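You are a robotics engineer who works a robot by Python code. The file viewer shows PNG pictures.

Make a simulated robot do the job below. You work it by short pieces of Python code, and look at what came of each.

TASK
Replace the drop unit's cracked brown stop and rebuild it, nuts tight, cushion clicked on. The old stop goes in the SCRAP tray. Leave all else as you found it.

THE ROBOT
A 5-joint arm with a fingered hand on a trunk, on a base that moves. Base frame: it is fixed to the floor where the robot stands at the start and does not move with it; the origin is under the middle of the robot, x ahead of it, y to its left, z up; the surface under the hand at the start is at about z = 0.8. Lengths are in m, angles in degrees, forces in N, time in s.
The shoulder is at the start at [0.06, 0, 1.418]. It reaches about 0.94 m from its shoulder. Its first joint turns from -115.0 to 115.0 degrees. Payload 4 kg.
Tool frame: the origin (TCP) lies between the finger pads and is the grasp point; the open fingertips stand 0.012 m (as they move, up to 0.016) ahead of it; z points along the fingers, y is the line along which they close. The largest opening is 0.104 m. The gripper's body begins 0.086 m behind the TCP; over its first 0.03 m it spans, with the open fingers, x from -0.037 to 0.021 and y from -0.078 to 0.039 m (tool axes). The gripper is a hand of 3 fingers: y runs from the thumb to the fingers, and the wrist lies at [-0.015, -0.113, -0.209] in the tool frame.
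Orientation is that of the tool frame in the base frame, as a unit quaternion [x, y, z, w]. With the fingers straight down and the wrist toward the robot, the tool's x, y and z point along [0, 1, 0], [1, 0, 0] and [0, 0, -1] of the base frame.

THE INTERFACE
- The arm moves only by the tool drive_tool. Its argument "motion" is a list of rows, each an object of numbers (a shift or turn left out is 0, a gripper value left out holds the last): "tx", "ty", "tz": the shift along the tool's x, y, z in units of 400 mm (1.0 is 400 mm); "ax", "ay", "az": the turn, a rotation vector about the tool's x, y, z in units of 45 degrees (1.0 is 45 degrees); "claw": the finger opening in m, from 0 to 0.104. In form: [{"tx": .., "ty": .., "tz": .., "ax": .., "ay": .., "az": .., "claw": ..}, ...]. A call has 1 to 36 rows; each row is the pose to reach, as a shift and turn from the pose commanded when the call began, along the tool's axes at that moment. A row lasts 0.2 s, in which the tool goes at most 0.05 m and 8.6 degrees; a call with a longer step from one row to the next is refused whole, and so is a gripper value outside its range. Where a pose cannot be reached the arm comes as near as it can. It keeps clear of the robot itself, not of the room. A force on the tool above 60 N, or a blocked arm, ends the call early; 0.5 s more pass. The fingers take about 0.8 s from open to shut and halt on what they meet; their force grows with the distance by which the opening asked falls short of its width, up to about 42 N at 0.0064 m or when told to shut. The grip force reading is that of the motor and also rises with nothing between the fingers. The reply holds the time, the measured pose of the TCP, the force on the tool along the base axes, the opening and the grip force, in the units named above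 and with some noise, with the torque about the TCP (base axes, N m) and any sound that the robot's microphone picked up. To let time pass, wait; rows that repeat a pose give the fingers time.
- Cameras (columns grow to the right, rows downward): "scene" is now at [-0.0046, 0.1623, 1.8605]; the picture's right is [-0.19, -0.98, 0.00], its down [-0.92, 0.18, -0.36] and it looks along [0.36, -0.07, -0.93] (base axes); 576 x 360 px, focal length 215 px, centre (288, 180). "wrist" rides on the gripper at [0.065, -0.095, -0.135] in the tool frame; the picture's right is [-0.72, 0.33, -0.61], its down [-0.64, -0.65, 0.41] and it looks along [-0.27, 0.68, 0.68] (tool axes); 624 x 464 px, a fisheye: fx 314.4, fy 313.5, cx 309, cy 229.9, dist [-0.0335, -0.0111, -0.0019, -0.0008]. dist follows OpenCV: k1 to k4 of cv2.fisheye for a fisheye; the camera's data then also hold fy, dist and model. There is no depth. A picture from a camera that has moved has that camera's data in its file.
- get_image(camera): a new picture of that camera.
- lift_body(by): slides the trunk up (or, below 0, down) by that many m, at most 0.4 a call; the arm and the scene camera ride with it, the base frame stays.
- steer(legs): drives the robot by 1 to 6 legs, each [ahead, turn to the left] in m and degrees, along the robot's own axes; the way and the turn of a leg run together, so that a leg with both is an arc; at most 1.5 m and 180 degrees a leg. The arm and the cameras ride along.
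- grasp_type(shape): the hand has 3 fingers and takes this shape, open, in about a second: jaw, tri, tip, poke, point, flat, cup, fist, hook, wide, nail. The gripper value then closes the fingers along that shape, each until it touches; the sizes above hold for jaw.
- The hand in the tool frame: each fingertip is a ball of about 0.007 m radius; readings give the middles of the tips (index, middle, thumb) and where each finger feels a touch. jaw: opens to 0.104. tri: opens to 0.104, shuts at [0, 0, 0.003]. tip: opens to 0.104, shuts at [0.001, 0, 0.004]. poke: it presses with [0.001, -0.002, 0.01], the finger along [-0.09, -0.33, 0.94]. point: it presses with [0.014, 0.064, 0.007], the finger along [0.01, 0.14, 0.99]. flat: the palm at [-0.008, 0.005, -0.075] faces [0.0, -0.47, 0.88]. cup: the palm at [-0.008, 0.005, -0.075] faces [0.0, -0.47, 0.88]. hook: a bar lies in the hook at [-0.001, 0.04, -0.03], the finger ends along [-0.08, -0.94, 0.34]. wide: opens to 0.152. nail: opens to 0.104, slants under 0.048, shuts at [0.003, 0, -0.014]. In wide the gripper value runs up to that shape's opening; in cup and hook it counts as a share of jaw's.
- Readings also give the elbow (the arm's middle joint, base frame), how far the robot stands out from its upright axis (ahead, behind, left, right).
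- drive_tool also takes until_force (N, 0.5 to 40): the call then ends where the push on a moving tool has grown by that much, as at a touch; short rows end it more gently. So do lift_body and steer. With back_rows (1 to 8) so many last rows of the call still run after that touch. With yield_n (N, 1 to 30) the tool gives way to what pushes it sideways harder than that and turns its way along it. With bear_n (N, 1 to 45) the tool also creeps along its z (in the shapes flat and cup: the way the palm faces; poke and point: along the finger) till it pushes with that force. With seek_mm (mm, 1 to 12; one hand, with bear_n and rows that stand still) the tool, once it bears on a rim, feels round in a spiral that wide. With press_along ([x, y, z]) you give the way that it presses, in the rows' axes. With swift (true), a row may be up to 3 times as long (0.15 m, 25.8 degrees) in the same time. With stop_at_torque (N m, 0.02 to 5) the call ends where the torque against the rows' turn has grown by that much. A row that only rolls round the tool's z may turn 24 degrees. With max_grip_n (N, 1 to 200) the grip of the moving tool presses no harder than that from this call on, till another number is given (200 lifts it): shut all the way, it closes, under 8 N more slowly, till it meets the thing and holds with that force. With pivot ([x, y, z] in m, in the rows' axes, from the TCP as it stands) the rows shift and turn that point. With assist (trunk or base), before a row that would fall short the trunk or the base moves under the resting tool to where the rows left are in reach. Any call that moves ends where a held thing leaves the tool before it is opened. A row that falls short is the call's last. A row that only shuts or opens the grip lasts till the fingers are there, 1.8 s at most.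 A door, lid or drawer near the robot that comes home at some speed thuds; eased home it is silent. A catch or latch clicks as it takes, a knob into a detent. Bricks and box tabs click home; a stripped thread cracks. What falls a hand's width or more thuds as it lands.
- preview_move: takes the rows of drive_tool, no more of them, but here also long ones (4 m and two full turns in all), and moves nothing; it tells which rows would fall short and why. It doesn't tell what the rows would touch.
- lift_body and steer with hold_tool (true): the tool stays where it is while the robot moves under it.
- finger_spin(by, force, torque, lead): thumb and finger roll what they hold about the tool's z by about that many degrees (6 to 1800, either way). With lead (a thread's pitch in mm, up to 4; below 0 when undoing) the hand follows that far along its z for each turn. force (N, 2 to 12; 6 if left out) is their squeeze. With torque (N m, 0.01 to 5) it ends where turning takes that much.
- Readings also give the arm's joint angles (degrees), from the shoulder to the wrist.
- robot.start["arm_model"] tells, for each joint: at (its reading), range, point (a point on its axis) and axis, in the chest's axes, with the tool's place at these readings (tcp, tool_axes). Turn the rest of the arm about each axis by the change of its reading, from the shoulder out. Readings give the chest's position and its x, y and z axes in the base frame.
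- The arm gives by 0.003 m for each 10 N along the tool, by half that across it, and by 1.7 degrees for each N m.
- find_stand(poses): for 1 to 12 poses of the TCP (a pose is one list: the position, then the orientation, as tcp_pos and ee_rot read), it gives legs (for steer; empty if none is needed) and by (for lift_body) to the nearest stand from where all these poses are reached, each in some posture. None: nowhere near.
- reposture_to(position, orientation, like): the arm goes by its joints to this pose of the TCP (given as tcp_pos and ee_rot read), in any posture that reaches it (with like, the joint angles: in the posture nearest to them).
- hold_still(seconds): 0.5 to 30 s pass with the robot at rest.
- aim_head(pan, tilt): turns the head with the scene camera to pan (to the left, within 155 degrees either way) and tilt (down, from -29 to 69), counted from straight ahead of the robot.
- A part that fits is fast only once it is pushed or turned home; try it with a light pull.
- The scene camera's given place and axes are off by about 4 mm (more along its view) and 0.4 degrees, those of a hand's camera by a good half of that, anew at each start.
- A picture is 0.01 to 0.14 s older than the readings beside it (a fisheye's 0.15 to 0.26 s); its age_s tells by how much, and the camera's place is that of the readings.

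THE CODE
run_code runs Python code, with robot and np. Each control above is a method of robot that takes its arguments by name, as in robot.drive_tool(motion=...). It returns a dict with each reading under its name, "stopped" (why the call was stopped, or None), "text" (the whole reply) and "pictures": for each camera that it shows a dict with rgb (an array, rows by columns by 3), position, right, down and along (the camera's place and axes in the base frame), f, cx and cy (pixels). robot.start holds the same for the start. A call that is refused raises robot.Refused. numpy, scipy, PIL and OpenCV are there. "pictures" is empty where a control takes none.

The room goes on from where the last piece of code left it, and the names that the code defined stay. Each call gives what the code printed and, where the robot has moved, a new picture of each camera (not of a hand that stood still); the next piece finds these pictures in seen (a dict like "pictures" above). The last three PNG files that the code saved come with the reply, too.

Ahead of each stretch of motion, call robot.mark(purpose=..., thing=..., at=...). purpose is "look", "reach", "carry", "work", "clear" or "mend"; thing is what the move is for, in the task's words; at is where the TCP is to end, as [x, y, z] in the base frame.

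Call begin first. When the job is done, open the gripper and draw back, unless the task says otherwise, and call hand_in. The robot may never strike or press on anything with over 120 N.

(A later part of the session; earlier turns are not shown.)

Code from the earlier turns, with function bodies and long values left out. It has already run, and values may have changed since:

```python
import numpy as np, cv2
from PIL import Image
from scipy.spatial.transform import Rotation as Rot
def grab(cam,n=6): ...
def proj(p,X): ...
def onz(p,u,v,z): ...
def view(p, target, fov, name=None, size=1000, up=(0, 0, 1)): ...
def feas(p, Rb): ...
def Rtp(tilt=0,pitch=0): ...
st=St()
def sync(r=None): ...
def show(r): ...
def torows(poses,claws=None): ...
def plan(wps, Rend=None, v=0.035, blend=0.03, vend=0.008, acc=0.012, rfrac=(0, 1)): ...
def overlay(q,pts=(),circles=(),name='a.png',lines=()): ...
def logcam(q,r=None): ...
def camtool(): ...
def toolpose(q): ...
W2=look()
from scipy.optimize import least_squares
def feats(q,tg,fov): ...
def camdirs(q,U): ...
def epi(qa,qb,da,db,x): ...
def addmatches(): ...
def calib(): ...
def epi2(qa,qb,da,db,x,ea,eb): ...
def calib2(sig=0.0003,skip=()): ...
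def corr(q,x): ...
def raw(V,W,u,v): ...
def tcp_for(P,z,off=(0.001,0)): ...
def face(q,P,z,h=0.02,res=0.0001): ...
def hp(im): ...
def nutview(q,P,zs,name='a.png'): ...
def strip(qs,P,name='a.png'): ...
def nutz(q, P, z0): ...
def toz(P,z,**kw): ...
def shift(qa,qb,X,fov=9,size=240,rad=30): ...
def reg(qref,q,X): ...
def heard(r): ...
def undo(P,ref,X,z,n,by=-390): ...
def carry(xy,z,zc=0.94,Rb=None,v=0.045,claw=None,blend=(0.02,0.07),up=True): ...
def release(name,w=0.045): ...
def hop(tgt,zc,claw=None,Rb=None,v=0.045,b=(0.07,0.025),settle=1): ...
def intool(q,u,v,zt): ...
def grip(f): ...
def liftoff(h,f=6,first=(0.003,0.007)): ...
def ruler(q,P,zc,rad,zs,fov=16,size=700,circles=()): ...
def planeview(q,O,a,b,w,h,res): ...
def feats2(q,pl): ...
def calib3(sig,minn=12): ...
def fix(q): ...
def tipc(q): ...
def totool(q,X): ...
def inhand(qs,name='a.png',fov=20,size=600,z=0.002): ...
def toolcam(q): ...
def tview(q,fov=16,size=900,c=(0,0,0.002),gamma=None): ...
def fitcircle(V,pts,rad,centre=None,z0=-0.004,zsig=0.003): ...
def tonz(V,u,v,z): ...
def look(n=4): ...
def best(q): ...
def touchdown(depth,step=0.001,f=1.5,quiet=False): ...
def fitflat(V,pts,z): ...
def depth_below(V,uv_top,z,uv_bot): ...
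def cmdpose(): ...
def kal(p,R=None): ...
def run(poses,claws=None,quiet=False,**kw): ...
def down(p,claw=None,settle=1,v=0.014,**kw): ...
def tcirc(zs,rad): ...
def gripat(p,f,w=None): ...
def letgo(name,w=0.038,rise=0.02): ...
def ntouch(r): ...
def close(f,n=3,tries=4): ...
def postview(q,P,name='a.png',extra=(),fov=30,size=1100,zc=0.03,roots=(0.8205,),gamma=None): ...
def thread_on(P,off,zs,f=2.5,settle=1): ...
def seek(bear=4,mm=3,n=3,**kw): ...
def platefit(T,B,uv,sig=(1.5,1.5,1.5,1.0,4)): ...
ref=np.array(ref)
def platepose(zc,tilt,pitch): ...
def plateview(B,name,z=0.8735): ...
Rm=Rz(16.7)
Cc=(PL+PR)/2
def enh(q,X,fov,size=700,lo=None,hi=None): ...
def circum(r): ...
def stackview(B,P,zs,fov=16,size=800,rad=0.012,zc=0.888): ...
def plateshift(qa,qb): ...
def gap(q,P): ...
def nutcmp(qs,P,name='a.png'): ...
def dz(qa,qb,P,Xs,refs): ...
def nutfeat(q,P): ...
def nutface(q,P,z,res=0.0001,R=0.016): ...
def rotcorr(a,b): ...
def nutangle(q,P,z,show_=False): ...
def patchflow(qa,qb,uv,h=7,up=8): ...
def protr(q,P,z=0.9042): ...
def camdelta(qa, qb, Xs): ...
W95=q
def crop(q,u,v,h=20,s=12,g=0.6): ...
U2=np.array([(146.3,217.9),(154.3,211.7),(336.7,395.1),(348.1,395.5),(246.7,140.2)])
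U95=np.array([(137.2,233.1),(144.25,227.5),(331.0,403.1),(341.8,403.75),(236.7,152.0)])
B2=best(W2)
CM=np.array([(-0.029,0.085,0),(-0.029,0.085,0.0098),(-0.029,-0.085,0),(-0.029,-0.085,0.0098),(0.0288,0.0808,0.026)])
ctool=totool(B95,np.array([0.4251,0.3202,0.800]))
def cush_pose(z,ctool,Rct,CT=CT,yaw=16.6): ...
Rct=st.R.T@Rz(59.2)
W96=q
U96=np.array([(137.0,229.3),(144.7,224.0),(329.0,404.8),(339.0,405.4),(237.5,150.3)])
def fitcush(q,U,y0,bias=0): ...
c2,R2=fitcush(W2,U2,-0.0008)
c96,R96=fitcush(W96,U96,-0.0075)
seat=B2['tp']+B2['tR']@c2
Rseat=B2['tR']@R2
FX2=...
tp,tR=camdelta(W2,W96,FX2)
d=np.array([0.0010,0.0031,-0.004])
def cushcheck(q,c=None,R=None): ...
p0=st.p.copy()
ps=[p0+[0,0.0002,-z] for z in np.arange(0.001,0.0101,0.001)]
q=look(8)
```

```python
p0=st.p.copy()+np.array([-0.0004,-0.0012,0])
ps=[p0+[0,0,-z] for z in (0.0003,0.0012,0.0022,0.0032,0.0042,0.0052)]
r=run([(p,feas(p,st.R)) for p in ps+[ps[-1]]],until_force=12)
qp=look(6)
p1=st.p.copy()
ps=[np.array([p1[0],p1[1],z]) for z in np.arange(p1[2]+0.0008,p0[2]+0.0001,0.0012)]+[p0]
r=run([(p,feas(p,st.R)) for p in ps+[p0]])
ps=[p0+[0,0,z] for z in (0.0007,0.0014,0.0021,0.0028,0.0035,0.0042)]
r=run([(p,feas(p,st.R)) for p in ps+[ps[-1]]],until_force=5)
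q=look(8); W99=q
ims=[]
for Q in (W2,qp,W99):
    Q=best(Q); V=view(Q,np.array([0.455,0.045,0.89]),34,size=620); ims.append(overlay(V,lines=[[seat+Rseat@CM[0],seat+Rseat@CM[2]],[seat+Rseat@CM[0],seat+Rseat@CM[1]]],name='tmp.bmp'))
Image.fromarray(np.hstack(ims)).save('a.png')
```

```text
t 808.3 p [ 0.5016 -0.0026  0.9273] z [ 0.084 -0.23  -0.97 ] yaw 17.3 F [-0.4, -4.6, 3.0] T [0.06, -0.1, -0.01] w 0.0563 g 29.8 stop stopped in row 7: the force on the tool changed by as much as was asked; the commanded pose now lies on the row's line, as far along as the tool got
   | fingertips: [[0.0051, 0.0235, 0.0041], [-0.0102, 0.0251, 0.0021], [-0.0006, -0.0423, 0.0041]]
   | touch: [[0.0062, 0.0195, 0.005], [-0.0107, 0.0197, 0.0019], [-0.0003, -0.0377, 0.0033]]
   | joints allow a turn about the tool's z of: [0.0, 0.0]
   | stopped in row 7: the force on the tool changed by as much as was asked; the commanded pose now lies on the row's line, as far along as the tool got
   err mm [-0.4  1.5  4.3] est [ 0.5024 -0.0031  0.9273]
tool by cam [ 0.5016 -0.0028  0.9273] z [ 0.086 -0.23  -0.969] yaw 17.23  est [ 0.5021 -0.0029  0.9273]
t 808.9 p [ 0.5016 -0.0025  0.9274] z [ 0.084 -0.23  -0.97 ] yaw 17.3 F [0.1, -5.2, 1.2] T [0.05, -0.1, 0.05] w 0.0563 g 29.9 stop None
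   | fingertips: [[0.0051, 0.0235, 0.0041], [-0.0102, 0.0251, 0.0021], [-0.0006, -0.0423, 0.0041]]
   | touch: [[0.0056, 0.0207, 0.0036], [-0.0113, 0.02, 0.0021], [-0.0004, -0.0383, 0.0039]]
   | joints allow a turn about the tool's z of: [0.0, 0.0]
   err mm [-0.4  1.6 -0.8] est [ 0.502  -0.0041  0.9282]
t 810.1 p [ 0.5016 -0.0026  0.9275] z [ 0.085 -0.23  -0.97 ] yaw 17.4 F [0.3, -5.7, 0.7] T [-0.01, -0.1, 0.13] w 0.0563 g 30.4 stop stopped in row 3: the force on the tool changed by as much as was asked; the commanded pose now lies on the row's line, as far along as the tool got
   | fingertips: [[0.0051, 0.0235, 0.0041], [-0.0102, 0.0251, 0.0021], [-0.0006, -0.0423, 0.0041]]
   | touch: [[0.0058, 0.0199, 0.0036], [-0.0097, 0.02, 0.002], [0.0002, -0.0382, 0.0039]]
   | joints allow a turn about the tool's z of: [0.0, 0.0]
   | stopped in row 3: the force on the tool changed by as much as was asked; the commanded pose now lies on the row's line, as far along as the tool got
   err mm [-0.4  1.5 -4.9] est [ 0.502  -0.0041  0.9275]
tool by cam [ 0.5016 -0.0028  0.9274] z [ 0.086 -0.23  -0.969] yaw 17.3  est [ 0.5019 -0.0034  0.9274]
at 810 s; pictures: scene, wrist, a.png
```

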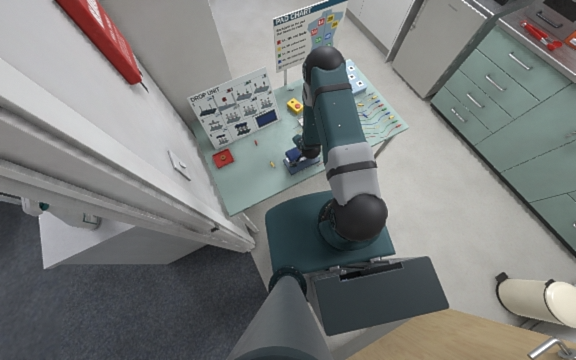

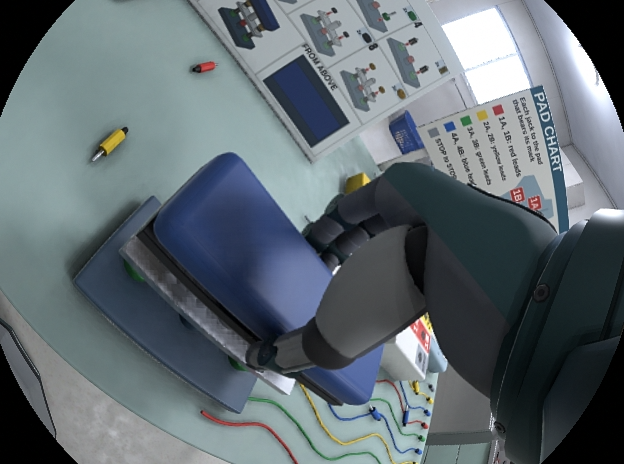

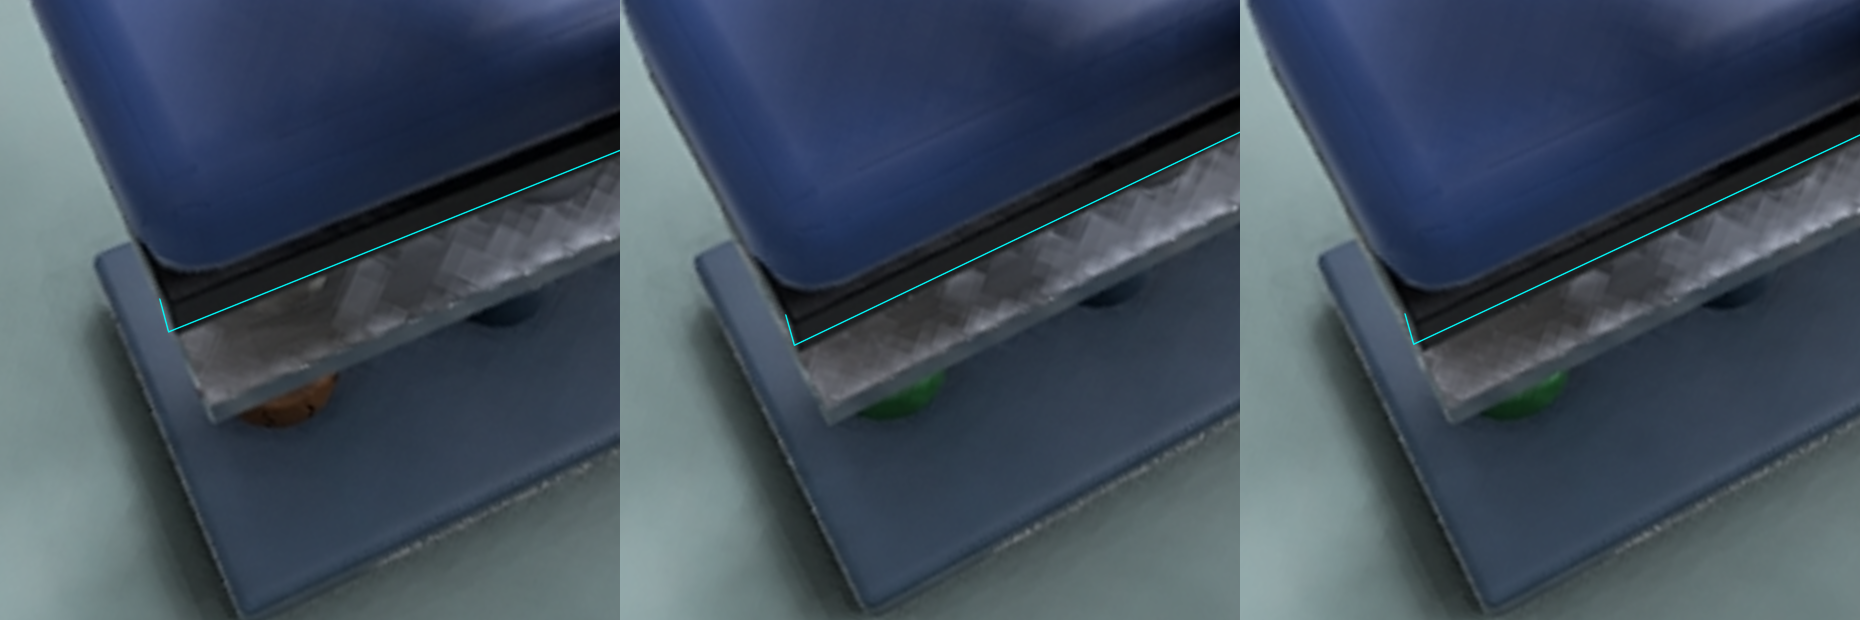

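```python
p0=st.p.copy(); tg=np.array([0.41,0.02,1.02])
robot.mark(purpose='clear',thing='cushion',at=[float(v) for v in tg])
r=run([(p0,st.R)]*3,[0.075,0.092,0.098])
ps=plan([[p0[0],p0[1],0.985],tg],feas(tg,Rtp(-7)),v=0.03,blend=[0.025],vend=0.006,acc=0.008,rfrac=(0.3,1)); ps+=[ps[-1]]*2
r=run(ps,[0.098]*len(ps))
q=look(8); W100=q; B=best(q)
Image.fromarray(q['rgb']).resize((1248,928)).save('w.png')
V=view(B,Cc+[0,0,0.87],48,size=1000); overlay(V,lines=[[seat+Rseat@CM[0],seat+Rseat@CM[2]],[seat+Rseat@CM[0],seat+Rseat@CM[1]]],name='a.png')
s=grab('scene',8); s0=robot.start['pictures']['scene']
Image.fromarray(np.hstack([cv2.resize(x['rgb'][40:230,180:420],None,fx=4,fy=4,interpolation=cv2.INTER_CUBIC) for x in (s0,s)])).save('s.png')
print(np.round(s0['position'],3),np.round(s['position'],3),np.round(s0['along'],3),np.round(s['along'],3))
```

```text
t 812.6 p [ 0.5014 -0.0019  0.9272] z [ 0.082 -0.23  -0.97 ] yaw 17.4 F [-0.5, -0.1, -0.1] T [0.0, 0.02, 0.03] w 0.0953 g 0.1 stop None
   | mean force: [0.08, -1.06, -0.25]
   | fingertips: [[0.0055, 0.0558, 0.0039], [-0.0111, 0.0562, 0.0041], [-0.0004, -0.056, 0.0025]]
   | joints allow a turn about the tool's z of: [0.0, 0.0]
   err mm [-0.5  1.5 -0.2] est [ 0.5019 -0.0034  0.9274]
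t 814.9 p [0.4095 0.0218 1.0187] z [ 0.033 -0.117 -0.993] yaw 11.2 F [0.9, 0.2, -0.1] T [0.07, -0.01, 0.02] w 0.0952 g 0.1 stop None
   | mean force: [0.22, -0.34, 0.02]
   | fingertips: [[0.0055, 0.0558, 0.0039], [-0.0111, 0.0562, 0.0041], [0.0001, -0.0571, 0.002]]
   | joints allow a turn about the tool's z of: [0.0, 0.0]
   err mm [-0.5  1.8 -1.3] est [0.4097 0.0212 1.0191]
tool by cam [0.4096 0.0208 1.018 ] z [ 0.034 -0.116 -0.993] yaw 11.01  est [0.4097 0.021  1.0186]
[-0.005  0.162  1.86 ] [-0.005  0.162  1.86 ] [ 0.356 -0.069 -0.932] [ 0.356 -0.069 -0.932]
at 815 s; pictures: scene, wrist, w.png, a.png, s.png
```

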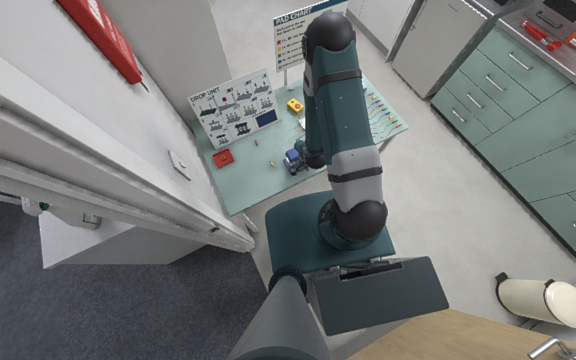

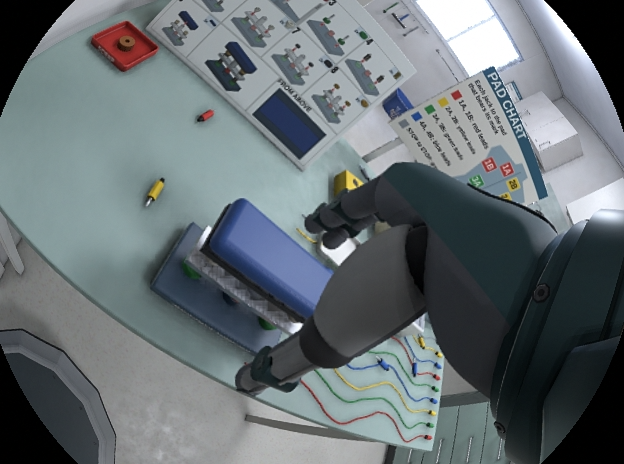

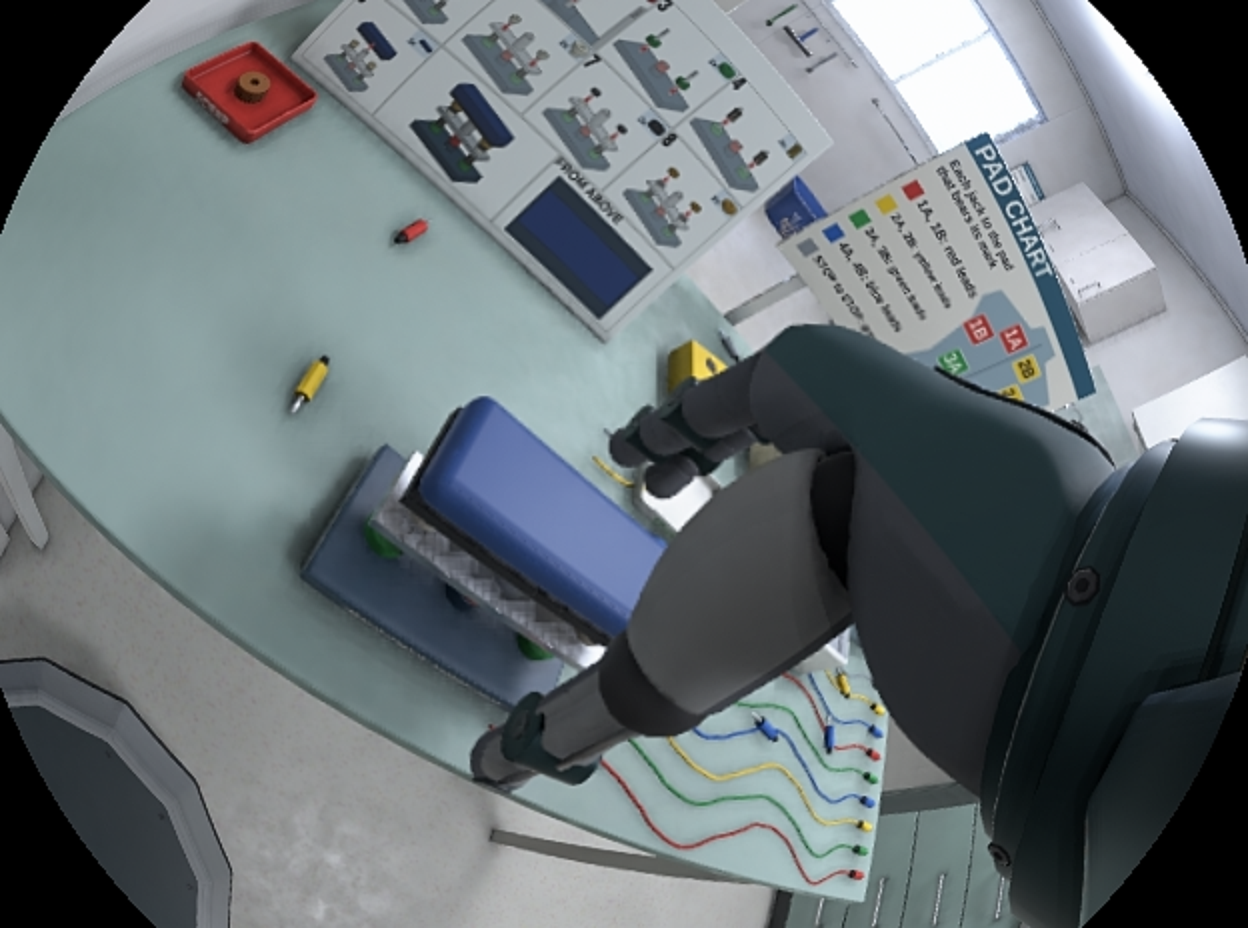

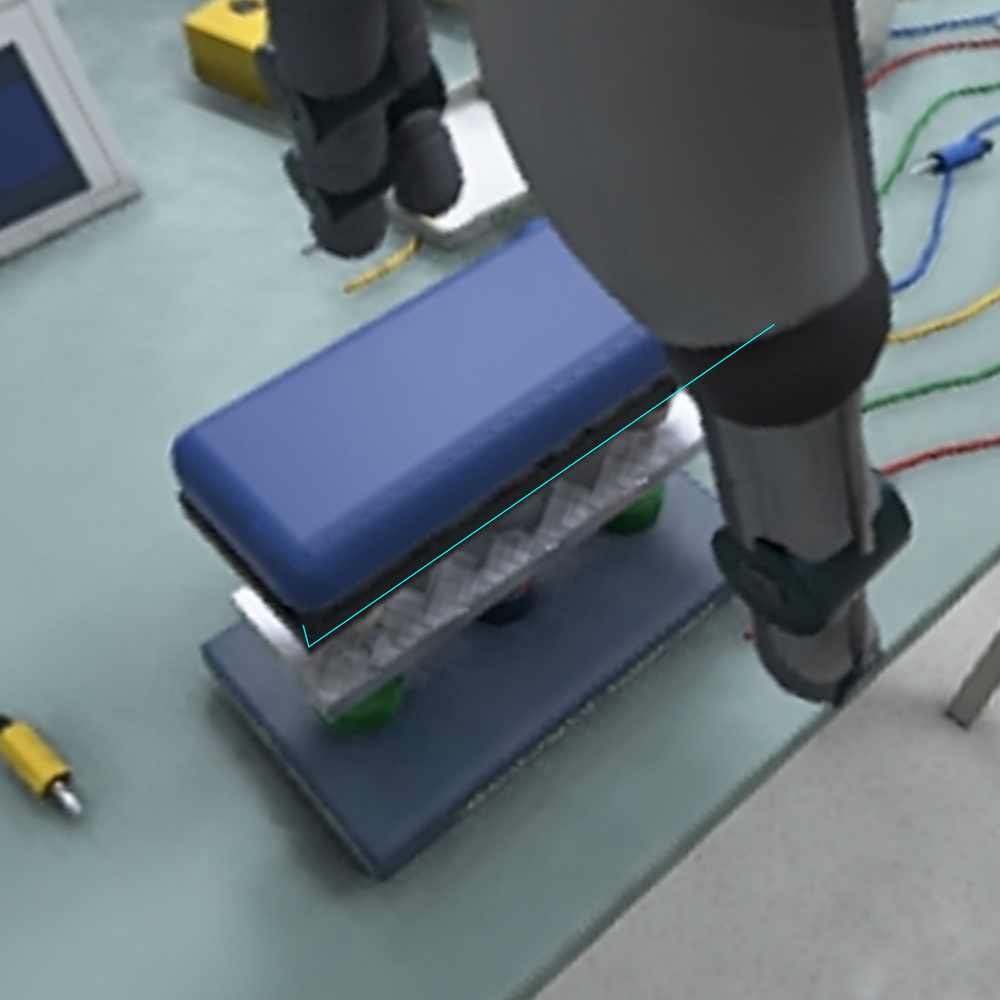

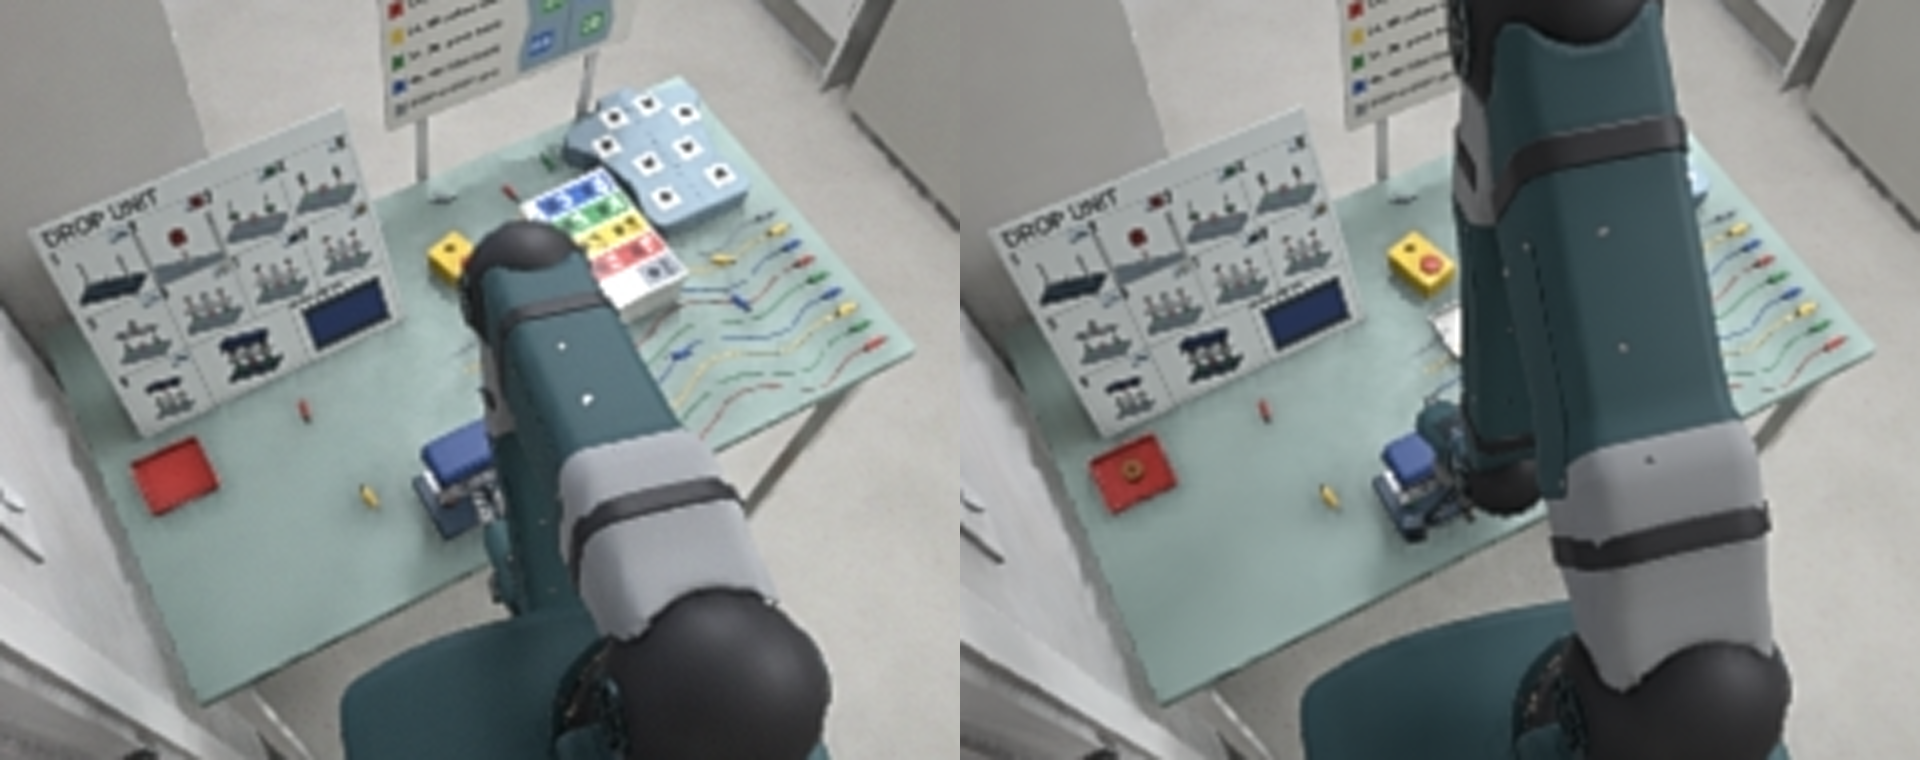

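Request:
hand_in()

```text
Handed in.
```

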